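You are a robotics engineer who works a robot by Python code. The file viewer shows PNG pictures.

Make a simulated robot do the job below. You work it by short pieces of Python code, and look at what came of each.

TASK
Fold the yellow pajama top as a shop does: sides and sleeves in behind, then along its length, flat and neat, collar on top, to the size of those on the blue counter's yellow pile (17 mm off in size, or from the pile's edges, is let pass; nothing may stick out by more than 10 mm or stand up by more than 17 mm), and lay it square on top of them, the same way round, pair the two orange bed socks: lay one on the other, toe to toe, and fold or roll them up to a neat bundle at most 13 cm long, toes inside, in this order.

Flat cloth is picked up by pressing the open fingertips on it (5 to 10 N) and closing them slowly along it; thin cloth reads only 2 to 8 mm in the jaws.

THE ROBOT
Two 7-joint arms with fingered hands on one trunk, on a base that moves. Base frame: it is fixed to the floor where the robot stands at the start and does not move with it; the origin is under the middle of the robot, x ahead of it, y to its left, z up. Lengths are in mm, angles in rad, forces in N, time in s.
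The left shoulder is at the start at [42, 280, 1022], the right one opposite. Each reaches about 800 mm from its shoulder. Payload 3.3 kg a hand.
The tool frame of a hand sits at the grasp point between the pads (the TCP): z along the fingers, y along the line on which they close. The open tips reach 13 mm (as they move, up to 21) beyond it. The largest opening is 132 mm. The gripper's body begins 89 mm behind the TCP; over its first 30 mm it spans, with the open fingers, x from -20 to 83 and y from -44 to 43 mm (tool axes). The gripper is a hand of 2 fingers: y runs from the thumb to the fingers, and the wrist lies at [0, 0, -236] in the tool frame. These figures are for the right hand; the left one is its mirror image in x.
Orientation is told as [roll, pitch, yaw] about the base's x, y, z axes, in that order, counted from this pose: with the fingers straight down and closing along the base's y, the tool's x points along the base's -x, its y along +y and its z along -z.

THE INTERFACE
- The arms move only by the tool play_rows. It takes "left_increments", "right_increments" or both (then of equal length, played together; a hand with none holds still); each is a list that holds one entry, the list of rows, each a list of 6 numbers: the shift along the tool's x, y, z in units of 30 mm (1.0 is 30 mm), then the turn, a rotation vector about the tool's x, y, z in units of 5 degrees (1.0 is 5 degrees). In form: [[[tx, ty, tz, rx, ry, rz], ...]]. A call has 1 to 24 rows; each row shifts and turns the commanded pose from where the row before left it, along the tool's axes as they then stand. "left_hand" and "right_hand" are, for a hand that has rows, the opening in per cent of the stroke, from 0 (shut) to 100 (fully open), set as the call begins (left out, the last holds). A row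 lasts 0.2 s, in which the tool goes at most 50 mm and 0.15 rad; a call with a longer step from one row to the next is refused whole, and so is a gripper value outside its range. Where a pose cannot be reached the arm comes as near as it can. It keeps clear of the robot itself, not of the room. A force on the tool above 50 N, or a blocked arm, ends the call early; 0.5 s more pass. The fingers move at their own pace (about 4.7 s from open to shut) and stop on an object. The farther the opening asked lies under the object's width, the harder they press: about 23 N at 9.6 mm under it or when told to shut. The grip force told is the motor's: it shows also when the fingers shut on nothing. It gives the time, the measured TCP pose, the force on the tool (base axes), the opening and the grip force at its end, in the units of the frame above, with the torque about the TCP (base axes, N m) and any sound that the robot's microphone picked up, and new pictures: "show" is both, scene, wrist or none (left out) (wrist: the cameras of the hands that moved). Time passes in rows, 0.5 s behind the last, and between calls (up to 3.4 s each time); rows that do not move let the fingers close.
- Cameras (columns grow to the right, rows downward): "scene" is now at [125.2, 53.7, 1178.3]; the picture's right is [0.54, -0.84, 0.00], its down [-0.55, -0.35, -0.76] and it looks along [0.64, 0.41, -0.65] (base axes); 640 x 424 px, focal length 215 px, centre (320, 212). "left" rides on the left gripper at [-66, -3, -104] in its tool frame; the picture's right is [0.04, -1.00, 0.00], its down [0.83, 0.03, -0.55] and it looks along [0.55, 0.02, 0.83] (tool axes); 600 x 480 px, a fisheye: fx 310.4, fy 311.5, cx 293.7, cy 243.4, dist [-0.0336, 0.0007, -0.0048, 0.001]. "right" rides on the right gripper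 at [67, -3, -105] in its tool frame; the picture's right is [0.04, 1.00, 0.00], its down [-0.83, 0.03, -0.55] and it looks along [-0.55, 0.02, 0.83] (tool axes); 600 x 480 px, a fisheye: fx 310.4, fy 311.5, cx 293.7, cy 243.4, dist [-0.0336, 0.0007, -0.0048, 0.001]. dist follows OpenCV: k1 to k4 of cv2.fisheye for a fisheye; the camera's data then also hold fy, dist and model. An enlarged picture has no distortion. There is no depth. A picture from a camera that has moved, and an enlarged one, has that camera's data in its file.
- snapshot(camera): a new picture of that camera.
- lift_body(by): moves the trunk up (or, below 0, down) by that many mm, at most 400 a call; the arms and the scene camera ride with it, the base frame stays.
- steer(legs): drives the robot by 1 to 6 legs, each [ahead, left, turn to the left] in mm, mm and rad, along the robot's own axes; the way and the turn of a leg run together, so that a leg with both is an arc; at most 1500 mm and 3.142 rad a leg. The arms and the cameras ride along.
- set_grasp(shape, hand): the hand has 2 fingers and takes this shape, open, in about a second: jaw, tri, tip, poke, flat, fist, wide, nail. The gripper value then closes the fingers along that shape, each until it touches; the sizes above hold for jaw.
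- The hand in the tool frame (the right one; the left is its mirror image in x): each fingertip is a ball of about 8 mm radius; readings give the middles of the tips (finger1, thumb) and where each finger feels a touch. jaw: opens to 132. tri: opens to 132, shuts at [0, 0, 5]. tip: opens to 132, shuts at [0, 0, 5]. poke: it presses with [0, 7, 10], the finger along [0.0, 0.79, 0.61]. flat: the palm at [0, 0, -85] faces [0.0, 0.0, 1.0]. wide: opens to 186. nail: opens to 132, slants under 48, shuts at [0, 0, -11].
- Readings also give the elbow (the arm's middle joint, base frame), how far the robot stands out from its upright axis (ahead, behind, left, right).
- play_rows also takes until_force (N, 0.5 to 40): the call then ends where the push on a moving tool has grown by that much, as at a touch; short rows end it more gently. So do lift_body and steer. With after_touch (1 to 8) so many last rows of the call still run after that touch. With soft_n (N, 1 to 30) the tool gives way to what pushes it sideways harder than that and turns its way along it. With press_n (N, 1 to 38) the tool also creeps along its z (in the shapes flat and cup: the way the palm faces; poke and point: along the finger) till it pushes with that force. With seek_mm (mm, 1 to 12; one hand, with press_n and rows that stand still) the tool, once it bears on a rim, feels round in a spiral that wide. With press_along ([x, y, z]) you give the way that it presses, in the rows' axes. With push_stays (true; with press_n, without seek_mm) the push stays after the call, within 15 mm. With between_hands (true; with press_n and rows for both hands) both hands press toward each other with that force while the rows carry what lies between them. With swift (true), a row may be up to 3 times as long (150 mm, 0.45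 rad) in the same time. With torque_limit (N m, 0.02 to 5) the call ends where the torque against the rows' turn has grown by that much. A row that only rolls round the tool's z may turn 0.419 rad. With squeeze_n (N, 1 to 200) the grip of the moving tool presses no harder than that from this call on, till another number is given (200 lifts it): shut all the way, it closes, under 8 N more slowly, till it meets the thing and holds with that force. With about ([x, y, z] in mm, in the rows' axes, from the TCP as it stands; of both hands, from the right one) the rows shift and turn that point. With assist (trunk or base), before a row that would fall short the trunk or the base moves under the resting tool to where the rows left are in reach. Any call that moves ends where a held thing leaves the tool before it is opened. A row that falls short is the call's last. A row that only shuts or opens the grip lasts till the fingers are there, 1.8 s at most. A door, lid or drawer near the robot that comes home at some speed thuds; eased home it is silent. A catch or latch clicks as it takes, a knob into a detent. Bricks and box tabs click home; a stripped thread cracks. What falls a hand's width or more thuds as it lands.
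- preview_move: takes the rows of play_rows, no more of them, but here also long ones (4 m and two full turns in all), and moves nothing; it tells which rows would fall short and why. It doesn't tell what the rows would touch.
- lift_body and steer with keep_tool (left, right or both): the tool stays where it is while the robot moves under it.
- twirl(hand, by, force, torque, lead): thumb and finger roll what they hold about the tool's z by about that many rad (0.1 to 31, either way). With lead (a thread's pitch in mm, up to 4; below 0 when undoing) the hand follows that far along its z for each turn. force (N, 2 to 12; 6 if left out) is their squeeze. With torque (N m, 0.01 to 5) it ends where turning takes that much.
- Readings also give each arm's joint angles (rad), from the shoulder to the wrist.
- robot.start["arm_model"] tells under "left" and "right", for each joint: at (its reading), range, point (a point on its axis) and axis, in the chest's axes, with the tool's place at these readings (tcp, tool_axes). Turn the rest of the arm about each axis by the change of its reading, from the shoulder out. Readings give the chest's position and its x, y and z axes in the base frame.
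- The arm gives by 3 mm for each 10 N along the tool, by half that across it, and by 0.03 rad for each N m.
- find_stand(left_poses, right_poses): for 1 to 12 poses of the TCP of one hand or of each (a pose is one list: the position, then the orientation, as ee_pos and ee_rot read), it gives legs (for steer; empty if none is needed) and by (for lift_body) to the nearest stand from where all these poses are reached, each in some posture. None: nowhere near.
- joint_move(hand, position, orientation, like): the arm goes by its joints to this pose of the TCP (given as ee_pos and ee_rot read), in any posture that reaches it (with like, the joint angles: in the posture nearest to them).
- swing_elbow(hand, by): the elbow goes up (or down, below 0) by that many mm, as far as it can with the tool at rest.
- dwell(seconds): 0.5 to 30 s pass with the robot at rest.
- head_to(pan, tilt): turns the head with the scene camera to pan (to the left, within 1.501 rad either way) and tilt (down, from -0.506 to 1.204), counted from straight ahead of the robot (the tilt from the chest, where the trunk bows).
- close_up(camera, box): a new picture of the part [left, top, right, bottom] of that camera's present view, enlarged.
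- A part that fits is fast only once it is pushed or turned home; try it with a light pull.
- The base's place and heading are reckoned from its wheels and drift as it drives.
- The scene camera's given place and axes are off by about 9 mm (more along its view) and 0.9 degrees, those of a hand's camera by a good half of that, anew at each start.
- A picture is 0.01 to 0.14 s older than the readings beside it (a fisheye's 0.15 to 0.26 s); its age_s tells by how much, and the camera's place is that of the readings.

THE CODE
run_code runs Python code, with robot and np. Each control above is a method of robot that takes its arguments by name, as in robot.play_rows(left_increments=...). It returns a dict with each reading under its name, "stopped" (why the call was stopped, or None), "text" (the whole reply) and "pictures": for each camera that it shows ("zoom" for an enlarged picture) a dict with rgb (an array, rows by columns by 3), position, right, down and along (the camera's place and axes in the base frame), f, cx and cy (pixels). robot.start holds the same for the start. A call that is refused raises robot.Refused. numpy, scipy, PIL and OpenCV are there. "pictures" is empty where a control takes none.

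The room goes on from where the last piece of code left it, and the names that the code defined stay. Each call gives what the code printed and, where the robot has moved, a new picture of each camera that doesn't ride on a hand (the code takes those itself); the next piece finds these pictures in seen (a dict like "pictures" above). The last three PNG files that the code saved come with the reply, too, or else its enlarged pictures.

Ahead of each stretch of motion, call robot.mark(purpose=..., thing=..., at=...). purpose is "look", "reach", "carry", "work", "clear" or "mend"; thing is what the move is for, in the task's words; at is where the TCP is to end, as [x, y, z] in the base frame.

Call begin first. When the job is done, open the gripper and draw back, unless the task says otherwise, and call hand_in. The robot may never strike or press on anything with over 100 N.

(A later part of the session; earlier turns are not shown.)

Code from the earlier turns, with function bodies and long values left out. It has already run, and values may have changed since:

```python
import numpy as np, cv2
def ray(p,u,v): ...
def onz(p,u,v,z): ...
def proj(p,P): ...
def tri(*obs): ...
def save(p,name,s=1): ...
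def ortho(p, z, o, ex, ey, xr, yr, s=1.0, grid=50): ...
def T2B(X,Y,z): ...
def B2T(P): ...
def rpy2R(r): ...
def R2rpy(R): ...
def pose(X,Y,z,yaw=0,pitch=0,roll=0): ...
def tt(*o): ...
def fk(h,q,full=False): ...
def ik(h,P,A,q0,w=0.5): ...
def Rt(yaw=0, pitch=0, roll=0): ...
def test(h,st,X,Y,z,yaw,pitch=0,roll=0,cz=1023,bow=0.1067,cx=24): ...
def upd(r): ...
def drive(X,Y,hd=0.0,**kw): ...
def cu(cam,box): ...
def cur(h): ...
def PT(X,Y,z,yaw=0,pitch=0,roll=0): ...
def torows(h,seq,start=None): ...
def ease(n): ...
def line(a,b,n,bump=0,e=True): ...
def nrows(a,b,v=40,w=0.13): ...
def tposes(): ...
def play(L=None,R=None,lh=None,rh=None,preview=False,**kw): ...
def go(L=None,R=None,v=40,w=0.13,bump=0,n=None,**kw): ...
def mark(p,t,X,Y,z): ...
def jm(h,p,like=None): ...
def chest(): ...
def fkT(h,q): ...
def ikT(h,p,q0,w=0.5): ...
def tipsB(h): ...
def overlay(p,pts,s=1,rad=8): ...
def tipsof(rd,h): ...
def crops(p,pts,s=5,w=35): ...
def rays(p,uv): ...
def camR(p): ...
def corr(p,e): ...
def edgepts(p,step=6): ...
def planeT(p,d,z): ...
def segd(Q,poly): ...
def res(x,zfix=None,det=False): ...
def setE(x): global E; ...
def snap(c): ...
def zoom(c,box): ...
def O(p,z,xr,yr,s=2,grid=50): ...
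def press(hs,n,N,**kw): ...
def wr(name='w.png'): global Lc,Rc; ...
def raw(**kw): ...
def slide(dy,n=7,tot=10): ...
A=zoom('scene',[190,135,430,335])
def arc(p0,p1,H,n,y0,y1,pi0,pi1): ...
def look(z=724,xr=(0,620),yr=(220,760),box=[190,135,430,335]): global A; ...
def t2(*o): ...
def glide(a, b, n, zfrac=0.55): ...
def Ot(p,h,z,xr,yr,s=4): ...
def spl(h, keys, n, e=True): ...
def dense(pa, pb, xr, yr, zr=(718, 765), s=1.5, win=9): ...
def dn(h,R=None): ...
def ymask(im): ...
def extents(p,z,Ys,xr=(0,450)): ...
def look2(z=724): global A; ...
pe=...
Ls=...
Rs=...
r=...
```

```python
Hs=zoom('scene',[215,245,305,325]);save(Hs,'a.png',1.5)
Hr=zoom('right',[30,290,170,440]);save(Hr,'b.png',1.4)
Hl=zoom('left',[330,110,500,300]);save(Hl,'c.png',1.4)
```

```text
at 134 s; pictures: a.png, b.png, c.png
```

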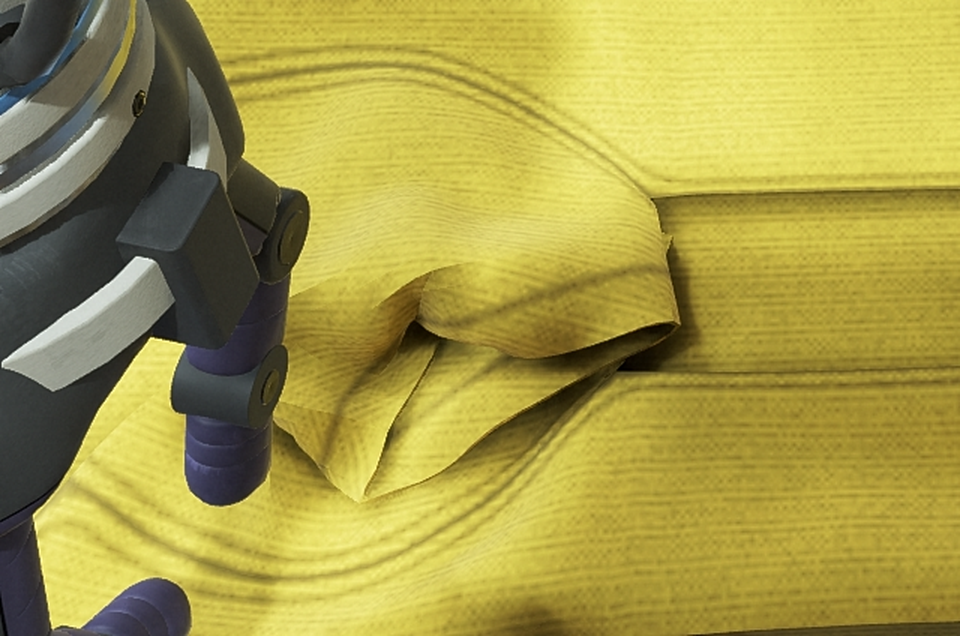

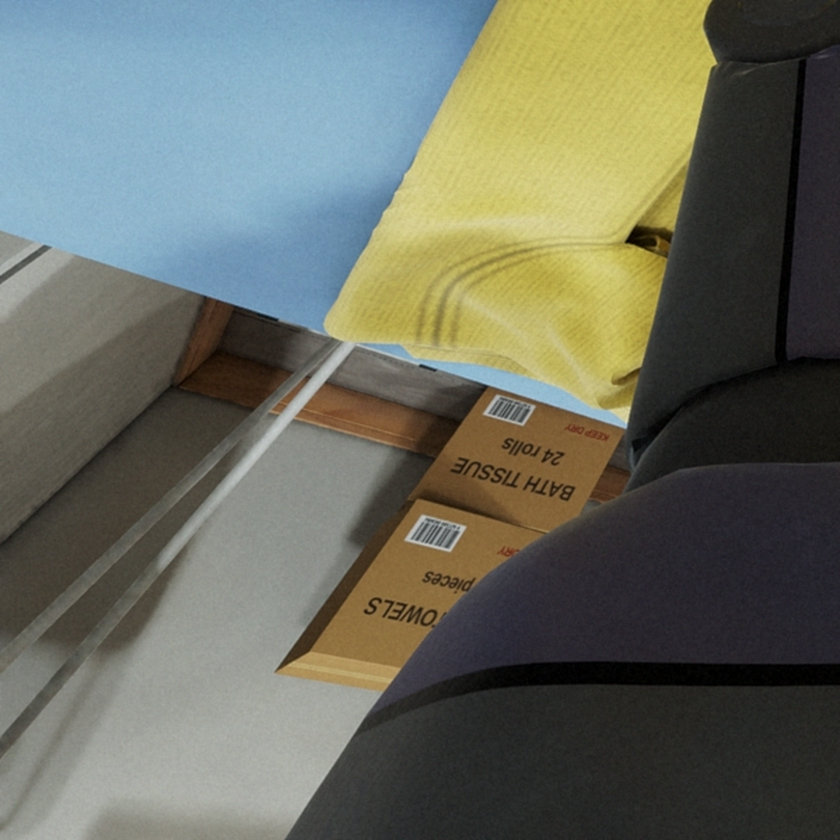

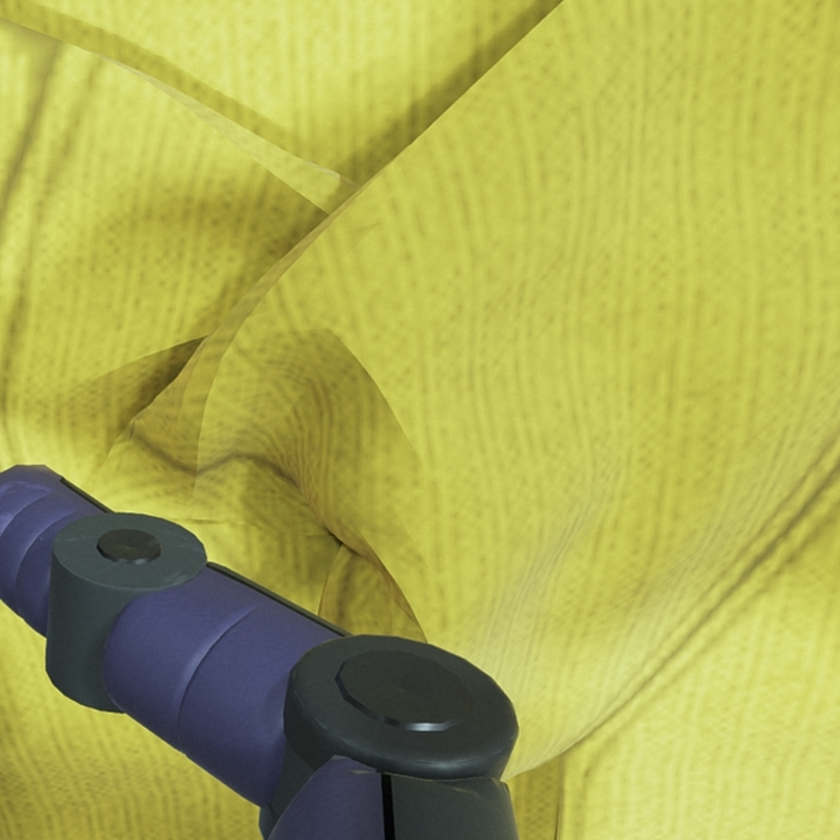

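```python
Ls=spl('left',[(110,602,795,1.47,0.1,-0.05),(175,603,785,1.54,0.03,-0.22),(203,600,741,1.57,0,-0.33)],15)
Rs=spl('right',[(142,350,800,2.0,0.02,0.2),(150,480,798,1.7,0.04,0.42),(152,552,762,1.57,0.05,0.52)],15)
s0=PT(150,556,742,1.57,0.05,0.52);s1=PT(52,588,741,1.57,0.32,0.52)
r=play(Ls+Ls[-1:]*8,Rs+line(s0,s1,8,e=False),preview=True)
```

```text
every row is in reach
left fingertips at the last pose, as now bent (base frame): [[394.0, 654.0, 736.0], [425.0, 665.0, 736.0]]
right fingertips at the last pose, as now bent (base frame): [[253.0, 596.0, 741.0], [282.0, 606.0, 731.0]]
at 134 s; pictures: scene
```

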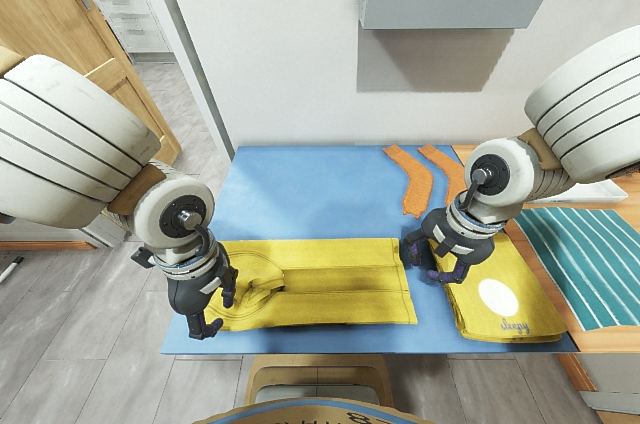

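```python
mark('reach','yellow pajama top, far sleeve root',197,600,738)
Ls=spl('left',[(110,602,795,1.47,0.1,-0.05),(172,603,785,1.54,0.03,-0.22),(197,600,741,1.57,0,-0.33)],15)
Rs=spl('right',[(142,350,800,2.0,0.02,0.2),(150,480,798,1.7,0.04,0.42),(152,556,762,1.57,0.05,0.52)],15)
r=play(Ls,Rs,lh=4,rh=4)
r=press(('left',),5,7,push_stays=True,press_along=dn('left'))
wr()
```

```text
left T [197.2 599.7 741.2] yaw,roll,pitch [ 1.577 -0.328 -0.005] F [-0.1, 0.0, 0.6] open 6.3 grip 0.1 tips [[0.4, 11.2, 4.9], [0.3, -10.7, 5.1]] q [1.997, 0.621, -1.981, 2.054, -0.93, 0.169, -0.119]
right T [151.2 554.9 760.4] yaw,roll,pitch [1.572 0.514 0.056] F [-0.2, -0.4, -0.1] open 4.5 grip 0.1 tips [[0.3, 10.3, 5.3], [0.2, -11.3, 5.4]] q [1.941, -0.059, -1.874, 1.724, -0.698, 0.126, 0.314]
t 137.9 stopped None base [-1.71548e+02  4.45481e+02  3.40000e-01] chest [-146.  447. 1023.]
["left joints allow a turn about the tool's z of: [2.967, -3.142]", "right joints allow a turn about the tool's z of: [2.967, -2.618]"]
left T [197.5 599.4 737.2] yaw,roll,pitch [ 1.574 -0.332 -0.006] F [-1.4, 0.4, 7.0] open 5.7 grip 0.0 tips [[0.3, 10.2, 5.3], [-0.1, -10.5, 3.5]] q [1.983, 0.623, -1.984, 2.047, -0.922, 0.161, -0.131]
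right T [150.9 555.  760.3] yaw,roll,pitch [1.572 0.514 0.056] F [-0.3, -0.3, 0.0] open 4.5 grip 0.0 tips [[0.3, 10.3, 5.3], [0.2, -11.3, 5.4]] q [1.939, -0.059, -1.874, 1.723, -0.698, 0.127, 0.312]
t 139.4 stopped None base [-1.71548e+02  4.45481e+02  3.40000e-01] chest [-147.  447. 1023.]
["left joints allow a turn about the tool's z of: [2.967, -3.142]"]
at 139 s; pictures: scene, w.png
```

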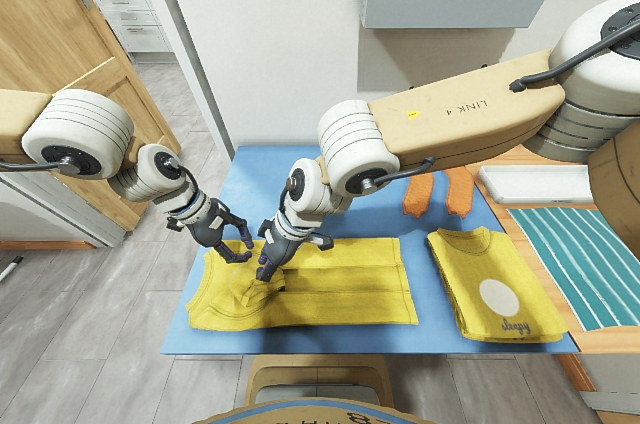

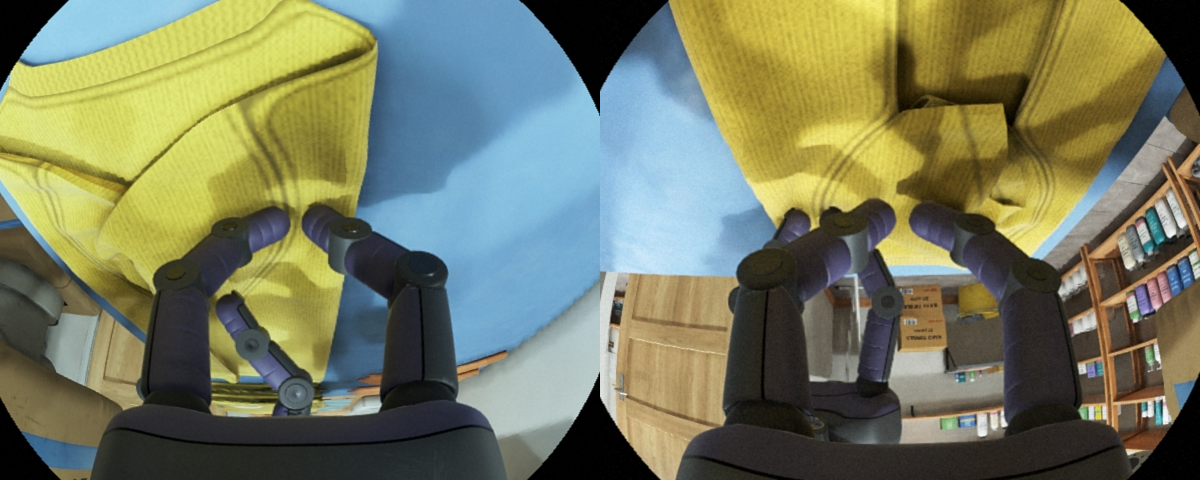

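```python
mark('work','yellow pajama top, stroke the far sleeve flat',60,586,741)
s0=PT(146,564,741.5,1.57,0.1,0.52);s1=PT(60,585,741.5,1.57,0.28,0.52)
Rs=line(cur('right'),s0,3,e=False)+line(s0,s1,11,e=False)
r=play(None,Rs,press_n=2.5,press_along=dn('right',PT(0,0,0,1.57,0.2,0.52)[1]))
mark('reach','yellow pajama top, hem end',200,300,800)
Rs=spl('right',[(62,575,772,1.57,0.26,0.5),(105,480,800,1.3,0.15,0.38),(165,370,805,0.8,0.05,0.15),(200,300,800,0.35,0,0)],17)
r=play(None,Rs)
look2();wr();Hs=zoom('scene',[215,245,305,325]);save(Hs,'a.png',1.5)
```

```text
left T [196.7 599.4 737.5] yaw,roll,pitch [ 1.573 -0.333 -0.005] F [-2.4, -0.8, 7.3] open 4.8 grip 0.1 tips [[-0.1, 10.9, 4.7], [0.3, -11.6, 4.9]] q [1.984, 0.625, -1.984, 2.049, -0.922, 0.162, -0.133]
right T [ 61.6 584.7 741.1] yaw,roll,pitch [1.571 0.518 0.275] F [2.1, 0.1, 3.3] open 4.2 grip 0.0 tips [[0.3, 10.3, 5.3], [0.2, -11.3, 5.4]] q [1.805, -0.152, -1.813, 1.747, -0.709, 0.129, 0.461]
t 142.6 stopped None base [-1.71515e+02  4.45576e+02  3.40000e-01] chest [-147.  447. 1023.]
["right joints allow a turn about the tool's z of: [2.793, -2.094]"]
Traceback (most recent call last):
  File "code72", line 8, in <module>
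    r=play(None,Rs)
  File "code11", line 30, in play
    r=upd(robot.play_rows(**a,**kw));tposes()
          ~~~~~~~~~~~~~~~^^^^^^^^^^
Refused: row 10 steps farther than a row can; nothing moved
at 143 s; pictures: scene
```

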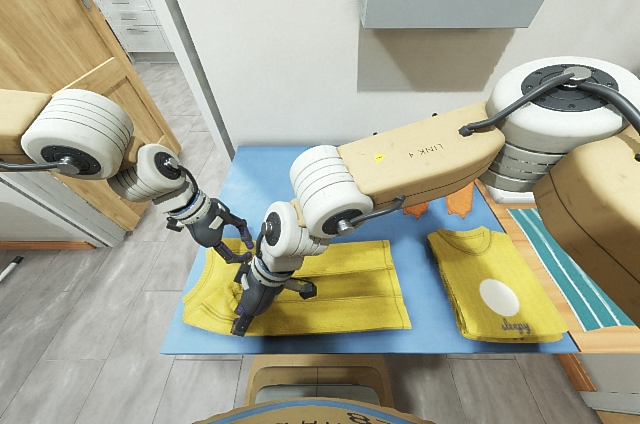

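```python
def fit(fn,n0):
    for n in range(n0,25):
        seqs=fn(n);ok=True
        for h,s in zip(('left','right'),seqs):
            if s is None:continue
            rows=np.array(torows(h,s))
            if np.linalg.norm(rows[:,:3],axis=1).max()*30>49 or np.linalg.norm(rows[:,3:],axis=1).max()*np.radians(5)>0.148:ok=False
        if ok:return seqs
    raise ValueError('too long')
Ls,Rs=fit(lambda n:(spl('left',[(198,600,752,1.57,0,-0.33),(200,600,775,1.57,0,-0.35),(202,598,792,1.57,0,-0.36),(203,596,800,1.57,0,-0.36)],n),
  spl('right',[(62,575,772,1.57,0.26,0.5),(105,480,800,1.3,0.15,0.38),(165,370,805,0.9,0.05,0.15),(200,300,800,0.5,0,0)],n)),14)
r=play(Ls,Rs)
look2();wr();Hs=zoom('scene',[175,235,305,345]);save(Hs,'a.png',1.5);extents(A,724,[275,330,400,450,500,560,600,640,675])
```

```text
left T [203.3 595.8 797.2] yaw,roll,pitch [ 1.572 -0.356 -0.003] F [-0.2, 0.1, 0.1] open 3.9 grip 0.0 tips [[-0.7, 9.8, 5.9], [-0.8, -11.0, 4.3]] q [2.107, 0.646, -1.902, 2.042, -0.99, 0.321, -0.096]
right T [199.2 298.8 797.3] yaw,roll,pitch [0.499 0.006 0.009] F [-0.3, -0.4, -0.4] open 6.6 grip 0.1 tips [[0.3, 10.3, 5.3], [0.6, -11.0, 3.8]] q [2.19, 0.29, -1.93, 1.918, -1.206, 0.4, 1.115]
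t 146.4 stopped None base [-1.71548e+02  4.45481e+02  3.40000e-01] chest [-146.  446. 1023.]
["left joints allow a turn about the tool's z of: [2.967, -3.142]", "right joints allow a turn about the tool's z of: [1.92, -4.189]"]
Y 275 X 44.0 76.0 w 32.0
Y 330 X 42.0 225.0 w 183.0
Y 400 X 37.5 219.0 w 181.5
Y 450 X 34.5 215.5 w 181.0
Y 500 X 33.0 214.0 w 181.0
Y 560 X 34.0 218.5 w 184.5
Y 600 X 36.0 228.5 w 192.5
Y 640 X 42.5 215.5 w 173.0
Y 675 X 50.0 214.0 w 164.0
at 146 s; pictures: scene, o1.png, w.png, a.png
```

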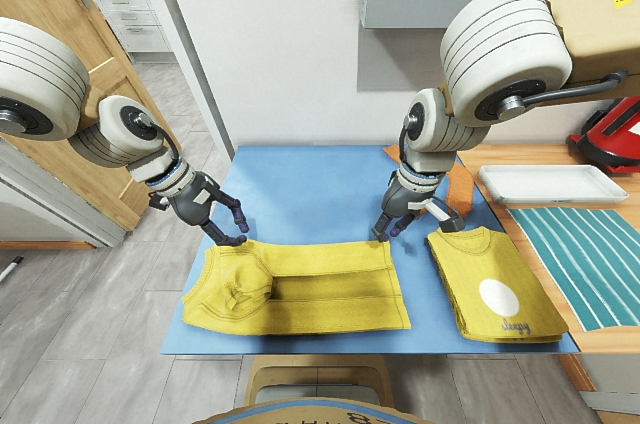

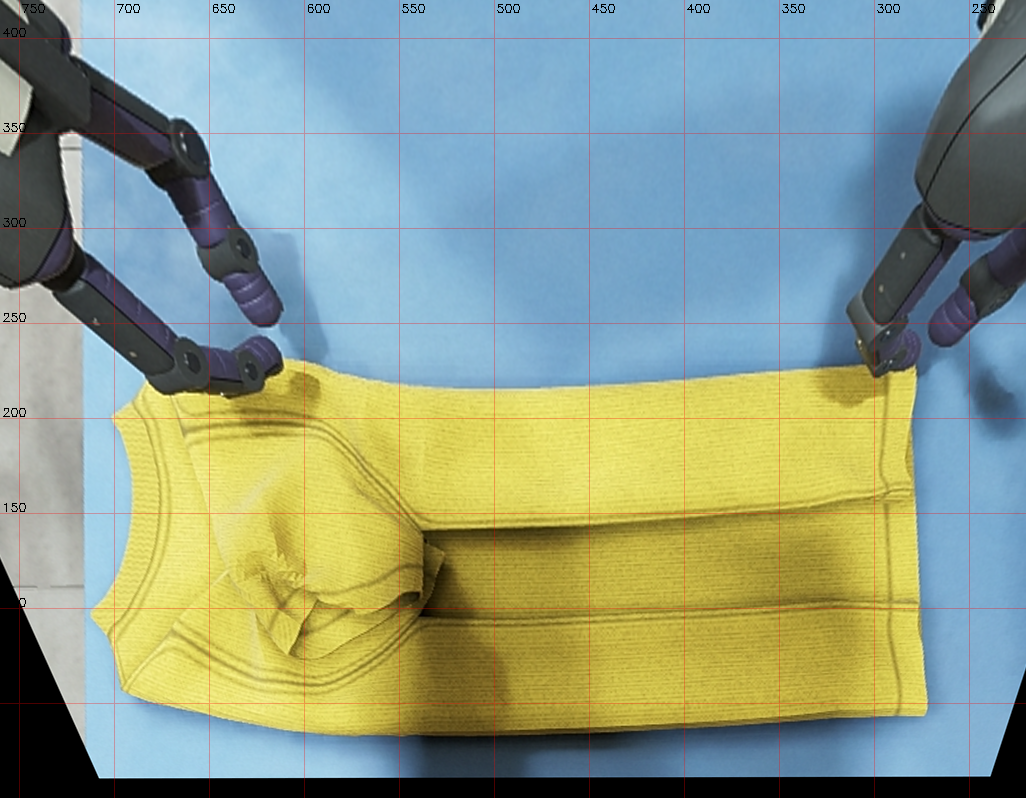

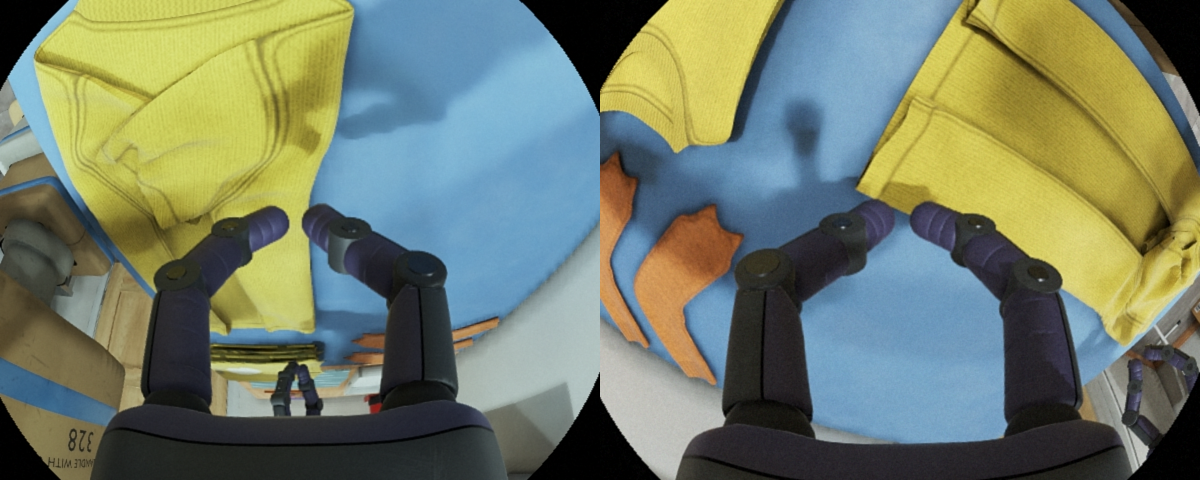

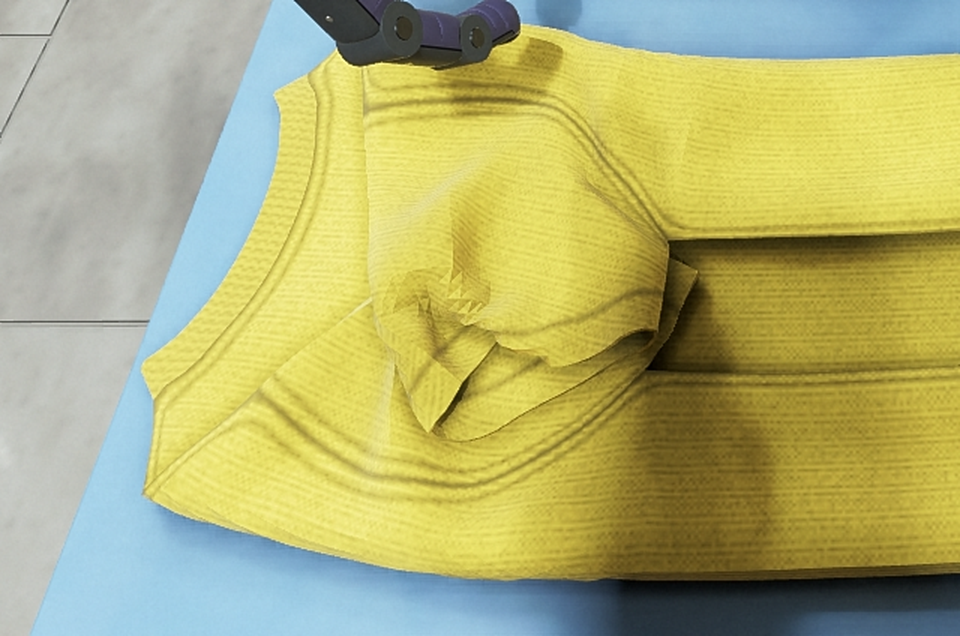

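```python
def sweep(views,xr,yr,zs,s=2.0,win=7,lo=0.8,hi=4):
    cost=[]
    for z in zs:
        F=[]
        for p in views:
            im=O(p,z,xr,yr,s,0);a=np.log(im.astype(np.float32)[...,:2].mean(2)+10);valid=ymask(im).astype(np.float32)
            a=cv2.GaussianBlur(a,(0,0),lo*s/2)-cv2.GaussianBlur(a,(0,0),hi*s/2)
            a=a/np.sqrt(cv2.GaussianBlur(a*a,(0,0),2*s)+1e-5);F.append(a*cv2.erode(valid,np.ones((5,5))))
        g=lambda m:cv2.GaussianBlur(m,(0,0),win*s/2)
        c=0;k_=0
        for i in range(len(F)):
            for j in range(i):c=c+g(F[i]*F[j]);k_+=1
        cost.append(c/k_)
    cost=np.array(cost);return np.array(zs)[cost.argmax(0)],cost.max(0)
def hmap(zz,cc,xr,yr,s,z0=718,z1=768,thr=0.12,step=20):
    im=cv2.applyColorMap(np.clip((zz-z0)/(z1-z0)*255,0,255).astype(np.uint8),cv2.COLORMAP_JET)[...,::-1].copy();im[cc<thr]=40
    im=cv2.resize(im,None,fx=4/s,fy=4/s,interpolation=cv2.INTER_NEAREST)
    for X in range(int(xr[0])+10,int(xr[1]),step):
        for Y in range(int(yr[0])+10,int(yr[1]),step):
            r_,c_=int((xr[1]-X)*s),int((yr[1]-Y)*s)
            if cc[r_,c_]>thr:cv2.putText(im,str(int(zz[r_,c_]-700)),(int(c_*4/s)-8,int(r_*4/s)+4),0,0.42,(0,0,0),1)
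        cv2.putText(im,str(X),(0,int((xr[1]-X)*4)+4),0,0.4,(255,255,255),1)
    for Y in range(int(yr[0])+10,int(yr[1]),step):cv2.putText(im,str(Y),(int((yr[1]-Y)*4)-10,10),0,0.4,(255,255,255),1)
    return im
Hl=zoom('left',[30,0,370,280]);save(Hl,'b.png',1.5)
zz,cc=sweep([Hs,Hl],(20,240),(490,720),np.arange(716,775,0.7),win=8)
save(hmap(zz,cc,(20,240),(490,720),2),'c.png');print(np.percentile(cc,[10,50,90]))
```

```text
[2.36039716e-05 1.88383453e-01 4.16795683e-01]
at 146 s; pictures: b.png, c.png
```

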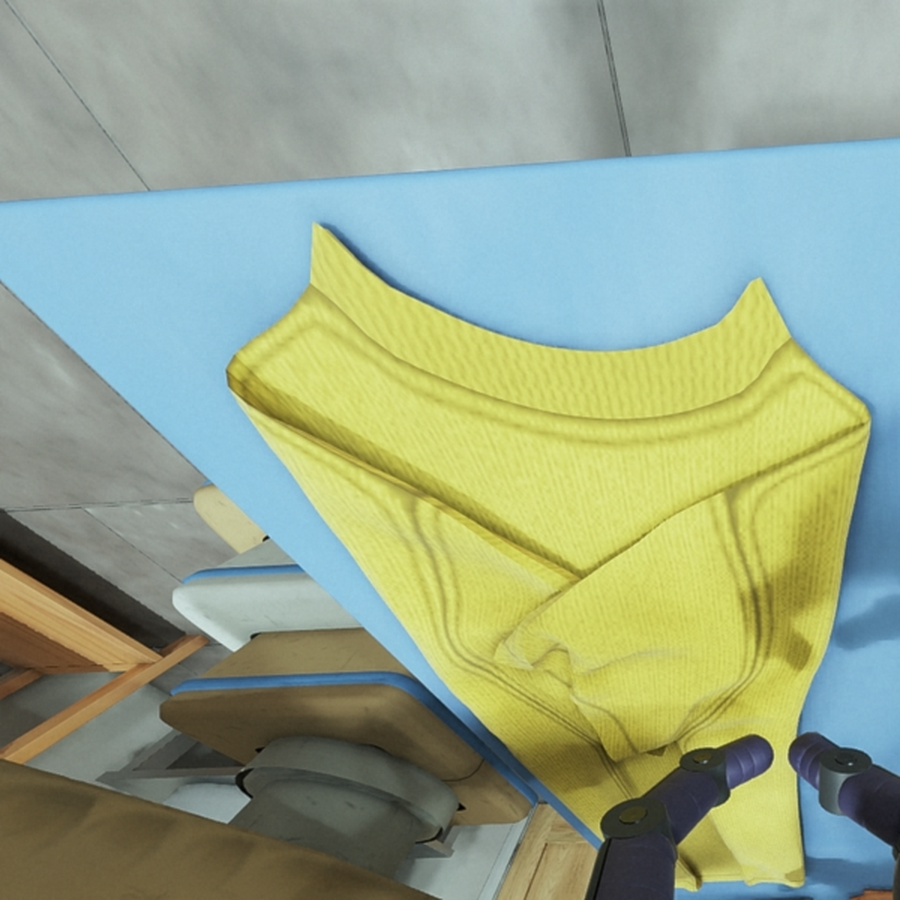

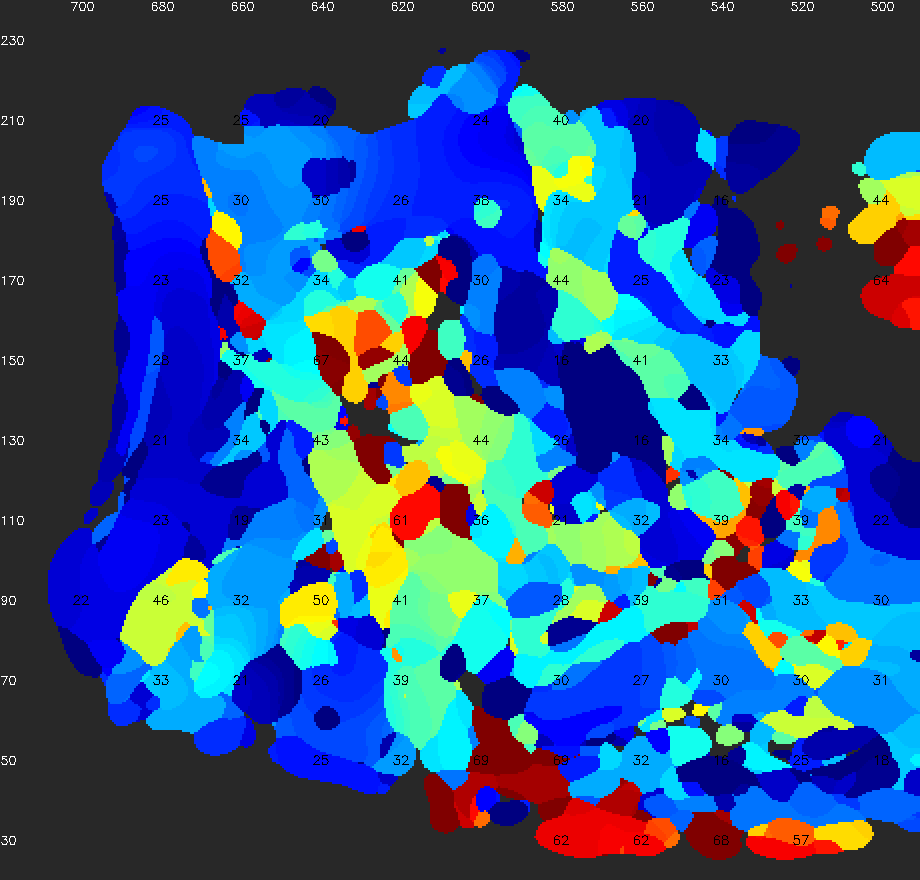

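```python
mark('mend','yellow pajama top, draw the strip straight',132,300,735)
Ls=glide(cur('left'),PT(147,678,739,1.57,0,-0.25),10,0.4);Rs=glide(cur('right'),PT(131,322,739,1.57,0,0),10,0.4)
r=play(Ls,Rs,swift=True)
r=press(('left',),4,8,push_stays=True,press_along=dn('left'))
Rs=[cur('right')]*3+line(cur('right'),PT(130.5,300,739,1.57,0,0),7,e=False)
r=play(None,Rs,press_n=4)
look2();wr();Hs=zoom('scene',[175,235,305,345]);save(Hs,'a.png',1.5)
```

```text
left T [147.3 678.8 739.2] yaw,roll,pitch [ 1.57  -0.255  0.005] F [-0.1, -0.1, 0.2] open 3.9 grip 0.0 tips [[-0.7, 9.8, 5.9], [-0.8, -11.0, 4.3]] q [2.075, 0.869, -2.037, 2.288, -1.04, 0.141, -0.175]
right T [130.8 322.7 738.5] yaw,roll,pitch [ 1.565 -0.005 -0.004] F [-0.1, -0.4, -0.5] open 6.6 grip 0.0 tips [[0.3, 10.3, 5.3], [0.6, -11.0, 3.8]] q [2.115, 0.173, -1.977, 2.176, -1.07, 0.176, 0.393]
t 148.8 stopped None base [-1.71548e+02  4.45481e+02  3.40000e-01] chest [-147.  447. 1023.]
["left joints allow a turn about the tool's z of: [2.793, -3.142]", "right joints allow a turn about the tool's z of: [2.618, -3.316]"]
left T [147.7 678.2 735. ] yaw,roll,pitch [ 1.568 -0.255  0.003] F [0.0, -1.0, 8.4] open 4.8 grip 0.0 tips [[0.4, 9.9, 4.6], [-0.8, -11.0, 4.3]] q [2.059, 0.871, -2.04, 2.283, -1.033, 0.126, -0.185]
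right T [130.5 322.7 738.6] yaw,roll,pitch [ 1.565 -0.005 -0.004] F [-0.2, -0.5, -0.4] open 6.6 grip 0.0 tips [[0.3, 10.3, 5.3], [0.6, -11.0, 3.8]] q [2.115, 0.173, -1.977, 2.173, -1.07, 0.178, 0.393]
t 149.8 stopped None base [-1.71548e+02  4.45481e+02  3.40000e-01] chest [-147.  447. 1023.]
["left joints allow a turn about the tool's z of: [2.793, -3.142]"]
left T [147.4 678.3 735. ] yaw,roll,pitch [ 1.568 -0.255  0.003] F [0.0, -0.8, 7.6] open 5.4 grip 0.0 tips [[0.4, 9.9, 4.6], [-0.2, -10.1, 4.0]] q [2.059, 0.871, -2.04, 2.285, -1.033, 0.124, -0.183]
right T [130.7 301.2 735.7] yaw,roll,pitch [ 1.572 -0.002 -0.003] F [-1.0, 0.7, 3.1] open 6.3 grip 0.0 tips [[0.3, 10.4, 4.8], [0.6, -12.0, 3.5]] q [2.114, 0.248, -2.002, 2.224, -1.072, 0.148, 0.351]
t 152.2 stopped None base [-1.71548e+02  4.45481e+02  3.40000e-01] chest [-147.  447. 1023.]
["right joints allow a turn about the tool's z of: [2.618, -3.316]"]
at 152 s; pictures: scene, o1.png, w.png, a.png
```

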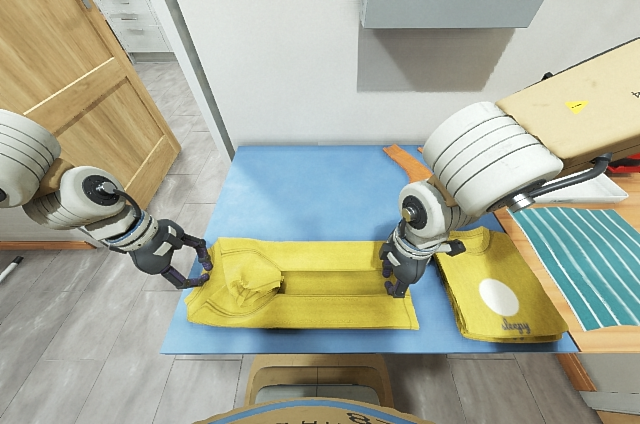

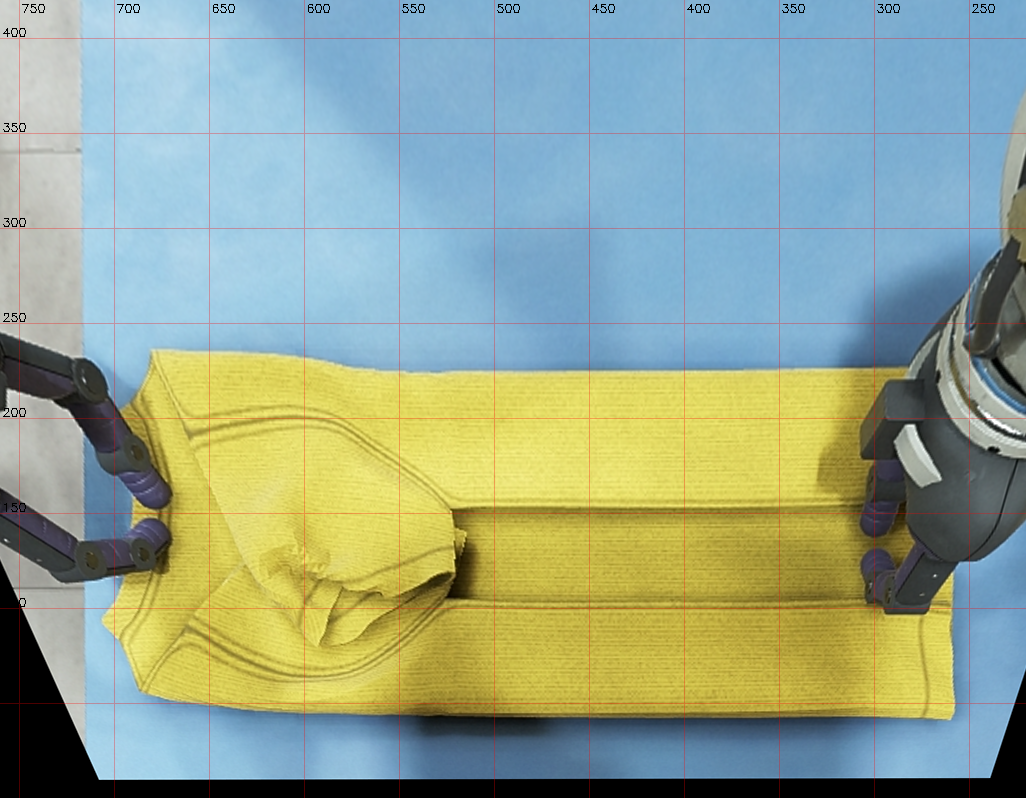

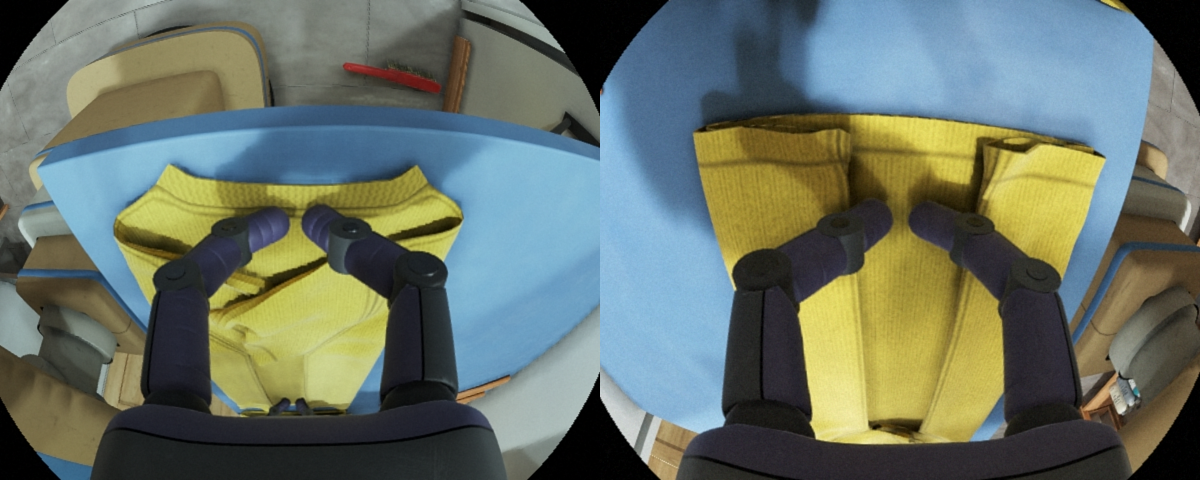

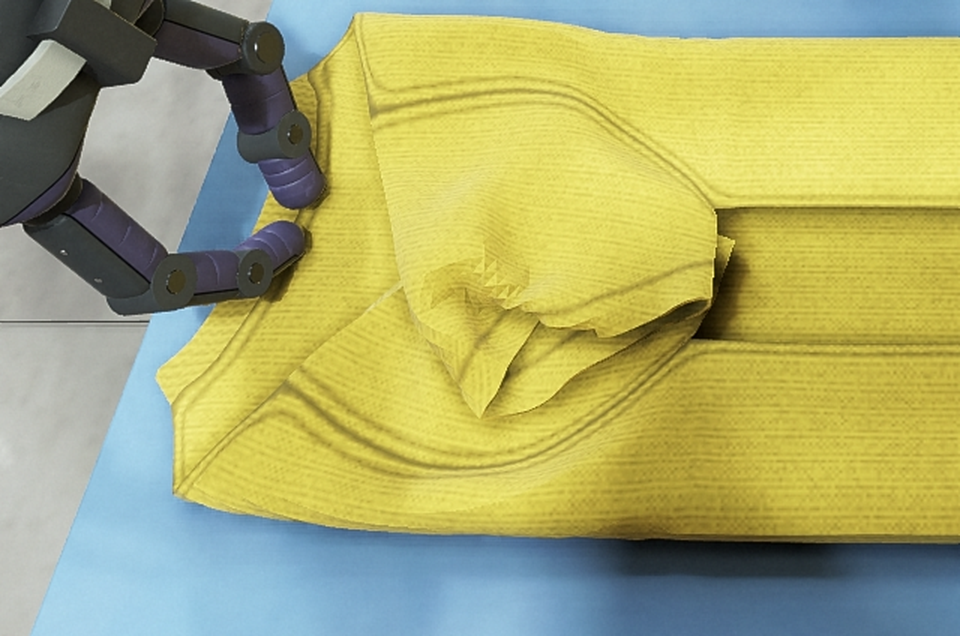

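```python
pl,pr=B2T(cur('left')[0]),B2T(cur('right')[0])
Ls=line(cur('left'),PT(136,678,pl[2],1.57,0,-0.255),5,e=False);Rs=line(cur('right'),PT(130.5,295,pr[2],1.57),5,e=False)
r=play(Ls,Rs,press_n=4)
look2();wr();Hs=zoom('scene',[215,255,295,315]);save(Hs,'a.png',1.5)
Hl=zoom('left',[190,250,400,400]);Hr=zoom('right',[220,370,360,460]);save(np.hstack([Hl['rgb'],Hr['rgb']]),'w.png')
```

```text
left T [136.1 678.7 735.4] yaw,roll,pitch [ 1.57  -0.255  0.002] F [0.6, -0.5, 2.8] open 4.5 grip 0.2 tips [[-0.3, 10.4, 5.5], [0.0, -10.6, 4.8]] q [2.065, 0.887, -2.035, 2.337, -1.038, 0.108, -0.148]
right T [131.4 295.1 735.9] yaw,roll,pitch [ 1.572  0.009 -0.004] F [-0.7, 1.4, 2.8] open 5.7 grip 0.0 tips [[-0.6, 11.1, 5.0], [0.0, -11.3, 5.2]] q [2.114, 0.281, -2.007, 2.239, -1.07, 0.14, 0.332]
t 154.0 stopped None base [-1.71548e+02  4.45481e+02  3.40000e-01] chest [-147.  447. 1023.]
["left joints allow a turn about the tool's z of: [2.793, -3.142]", "right joints allow a turn about the tool's z of: [2.618, -3.316]"]
at 154 s; pictures: scene, o1.png, a.png, w.png
```

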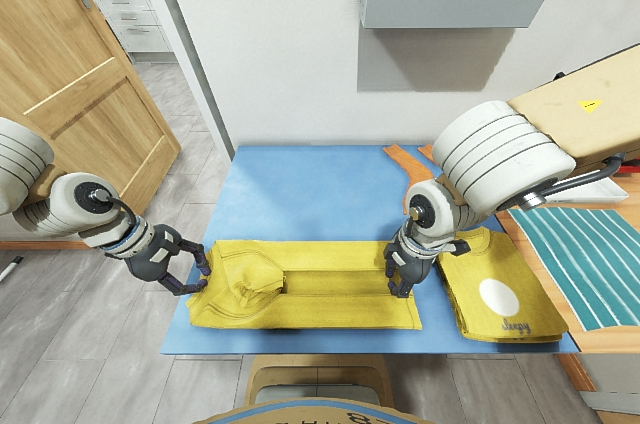

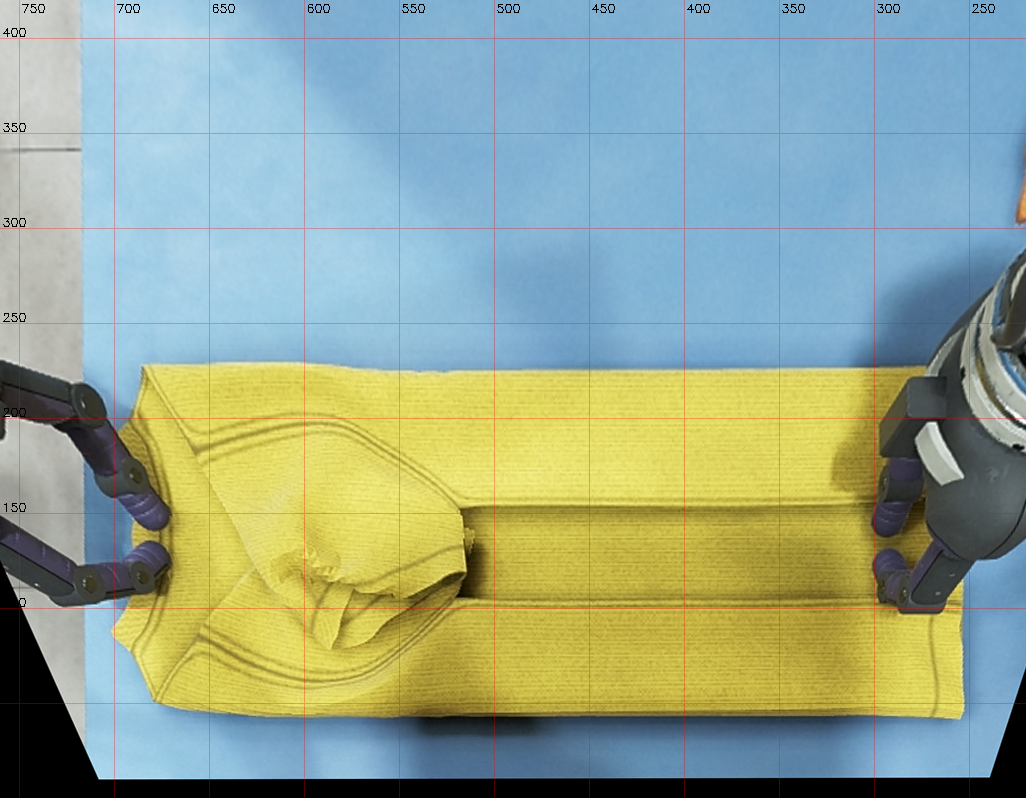

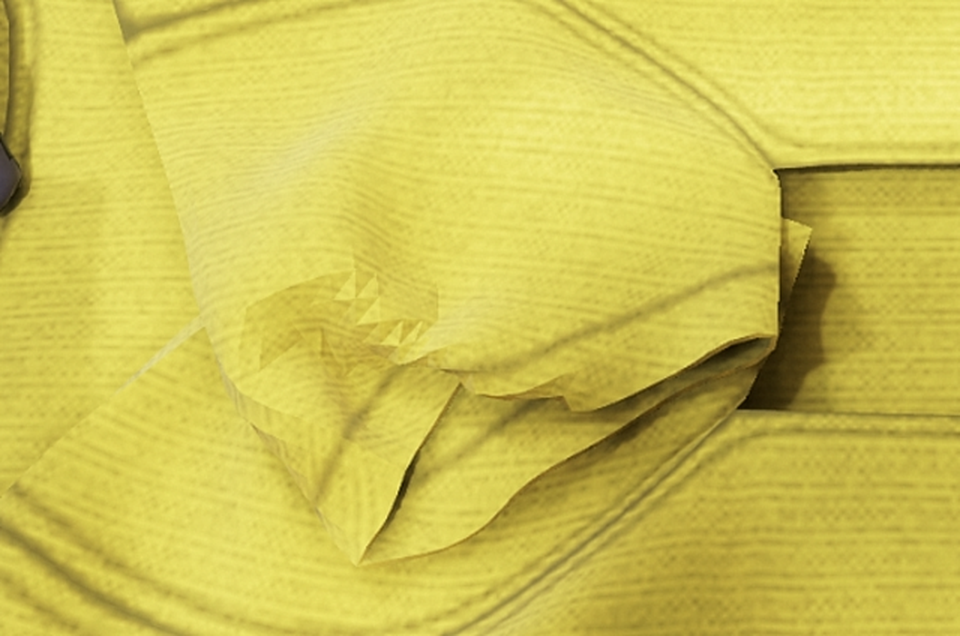

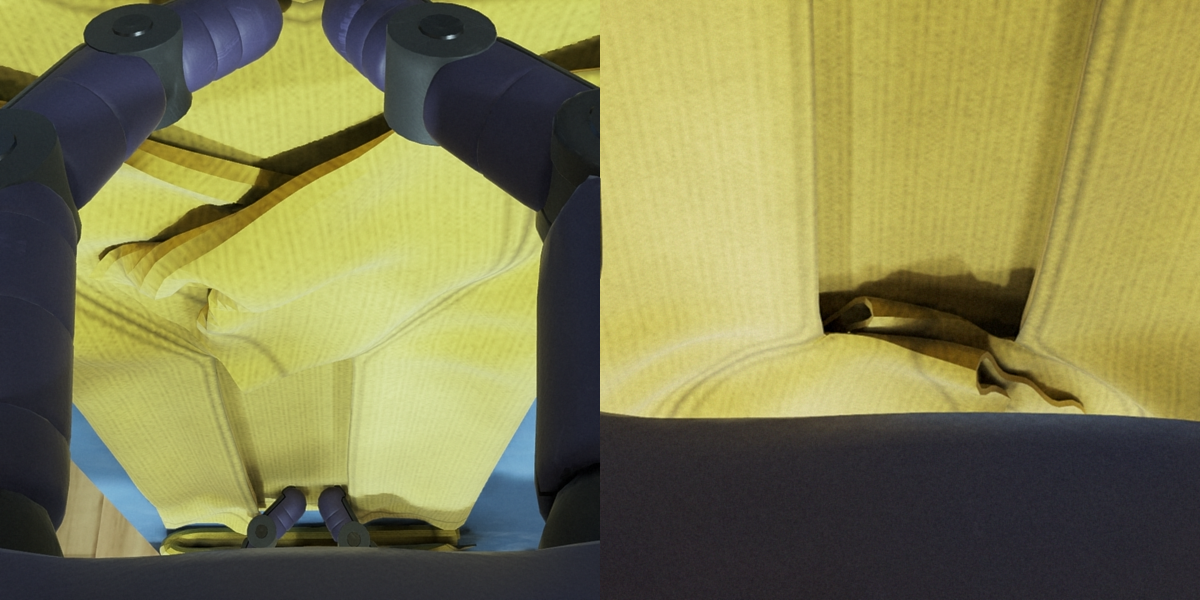

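```python
print('low corner',t2((Hs,1.5,774,338),(Hr,1,381,388)),t2((Hs,1.5,774,338),(Hl,1,243,391)),t2((Hl,1,243,391),(Hr,1,381,388)))
print('tip',t2((Hs,1.5,358,563),(Hl,1,99,259)))
print('armpit',t2((Hs,1.5,778,172),(Hr,1,222,333)),t2((Hs,1.5,778,172),(Hl,1,354,360)))
print('cuff mid',t2((Hs,1.5,572,410),(Hl,1,214,352)))
print('ridge',t2((Hs,1.5,235,380),(Hl,1,158,298)), t2((Hs,1.5,247,310),(Hl,1,190,285)))
print('near low corner',t2((Hs,1.5,812,228),(Hr,1,262,299)))
zz,cc=sweep([Hs,Hl],(60,200),(500,660),np.arange(722,765,0.5),win=8,lo=1.2,hi=5)
save(hmap(zz,cc,(60,200),(500,660),2),'c.png',1.3)
```

```text
low corner (array([112.4, 511.2, 745.1]), array([0.8, 0.8])) (array([113.1, 511.8, 740.4]), array([0., 0.])) (array([113.2, 518.2, 742.8]), array([0.7, 0.7]))
tip (array([ 77.8, 584. , 728.2]), array([1., 1.]))
armpit (array([149.4, 516.2, 732.7]), array([1., 1.])) (array([149.9, 516.1, 731.8]), array([1.2, 1.2]))
cuff mid (array([104. , 546.7, 739.5]), array([3.6, 3.6]))
ridge (array([101.9, 605.6, 750.5]), array([0.3, 0.3])) (array([112.2, 607.5, 749.3]), array([2.9, 2.9]))
near low corner (array([140. , 509.2, 728.1]), array([1.2, 1.2]))
at 154 s; pictures: c.png
```

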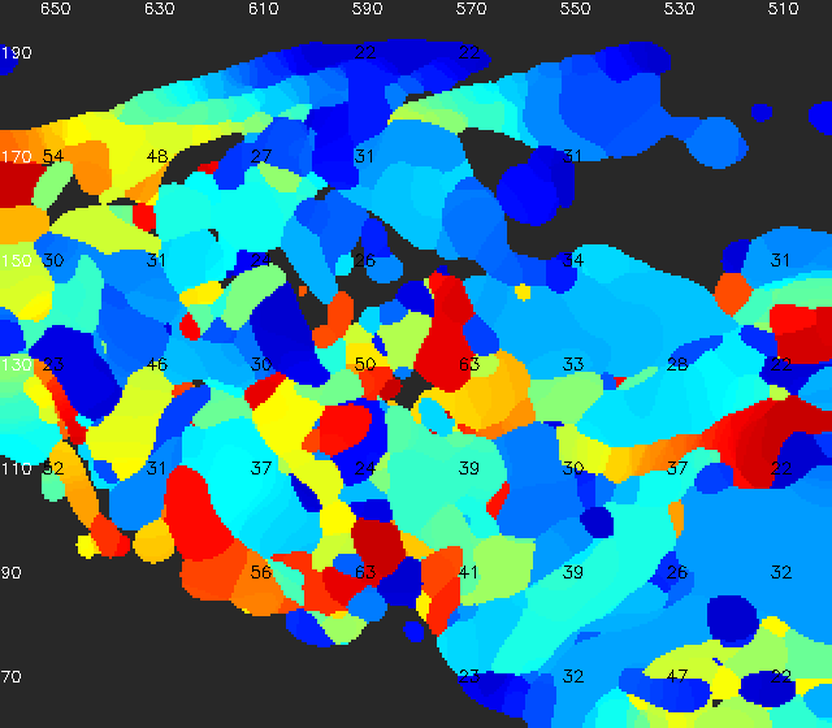

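```python
mark('mend','yellow pajama top, draw the far sleeve tip flat',68,588,741)
Ls,Rs=fit(lambda n:(spl('left',[(140,676,765,1.57,0,-0.27),(165,640,785,1.57,0,-0.3),(191,600,772,1.57,0,-0.33),(197,590,741,1.57,0,-0.33)],n),
  spl('right',[(130,302,770,1.57,0.02,0.05),(115,420,795,1.57,0.05,0.25),(99,545,790,1.57,0.06,0.45),(95,584,760,1.57,0.06,0.5)],n)),14)
s0=PT(94,585,741,1.57,0.06,0.5);s1=PT(66,586,741,1.57,0.1,0.5)
r=play(Ls+Ls[-1:]*2,Rs+[s0,s1],preview=True)
if 'short' not in r['text']:
    r=play(Ls,Rs)
    r=press(('left',),4,8,push_stays=True,press_along=dn('left'))
    wr()
```

```text
every row is in reach
left fingertips at the last pose, as now bent (base frame): [[395.0, 645.0, 735.0], [416.0, 652.0, 735.0]]
right fingertips at the last pose, as now bent (base frame): [[272.0, 601.0, 735.0], [292.0, 608.0, 733.0]]
left T [196.  590.2 740.2] yaw,roll,pitch [ 1.567e+00 -3.320e-01  1.000e-03] F [-0.2, 0.0, 0.7] open 3.9 grip 0.0 tips [[0.1, 9.8, 6.7], [0.0, -10.6, 4.8]] q [1.983, 0.593, -1.969, 2.042, -0.929, 0.168, -0.11]
right T [ 94.9 584.2 757.3] yaw,roll,pitch [1.574 0.488 0.072] F [-0.4, -0.3, -0.4] open 5.4 grip 0.0 tips [[-0.6, 11.1, 5.0], [0.0, -11.3, 5.2]] q [1.925, -0.192, -1.803, 1.77, -0.773, 0.04, 0.463]
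t 157.6 stopped None base [-1.71548e+02  4.45481e+02  3.40000e-01] chest [-146.  447. 1024.]
["left joints allow a turn about the tool's z of: [2.967, -3.142]", "right joints allow a turn about the tool's z of: [2.793, -1.396]"]
left T [196.  589.9 736.9] yaw,roll,pitch [ 1.567e+00 -3.330e-01 -1.000e-03] F [-0.4, -0.1, 8.1] open 6.3 grip 0.1 tips [[0.0, 10.1, 4.8], [0.0, -10.6, 4.8]] q [1.97, 0.595, -1.97, 2.039, -0.923, 0.157, -0.117]
right T [ 94.6 583.7 757.3] yaw,roll,pitch [1.573 0.488 0.07 ] F [-0.4, -0.2, -0.2] open 5.4 grip 0.0 tips [[-0.6, 11.1, 5.0], [0.0, -11.3, 5.2]] q [1.925, -0.192, -1.803, 1.77, -0.773, 0.04, 0.463]
t 158.5 stopped None base [-1.71548e+02  4.45481e+02  3.40000e-01] chest [-147.  447. 1024.]
["left joints allow a turn about the tool's z of: [2.967, -3.142]"]
at 159 s; pictures: scene, w.png
```

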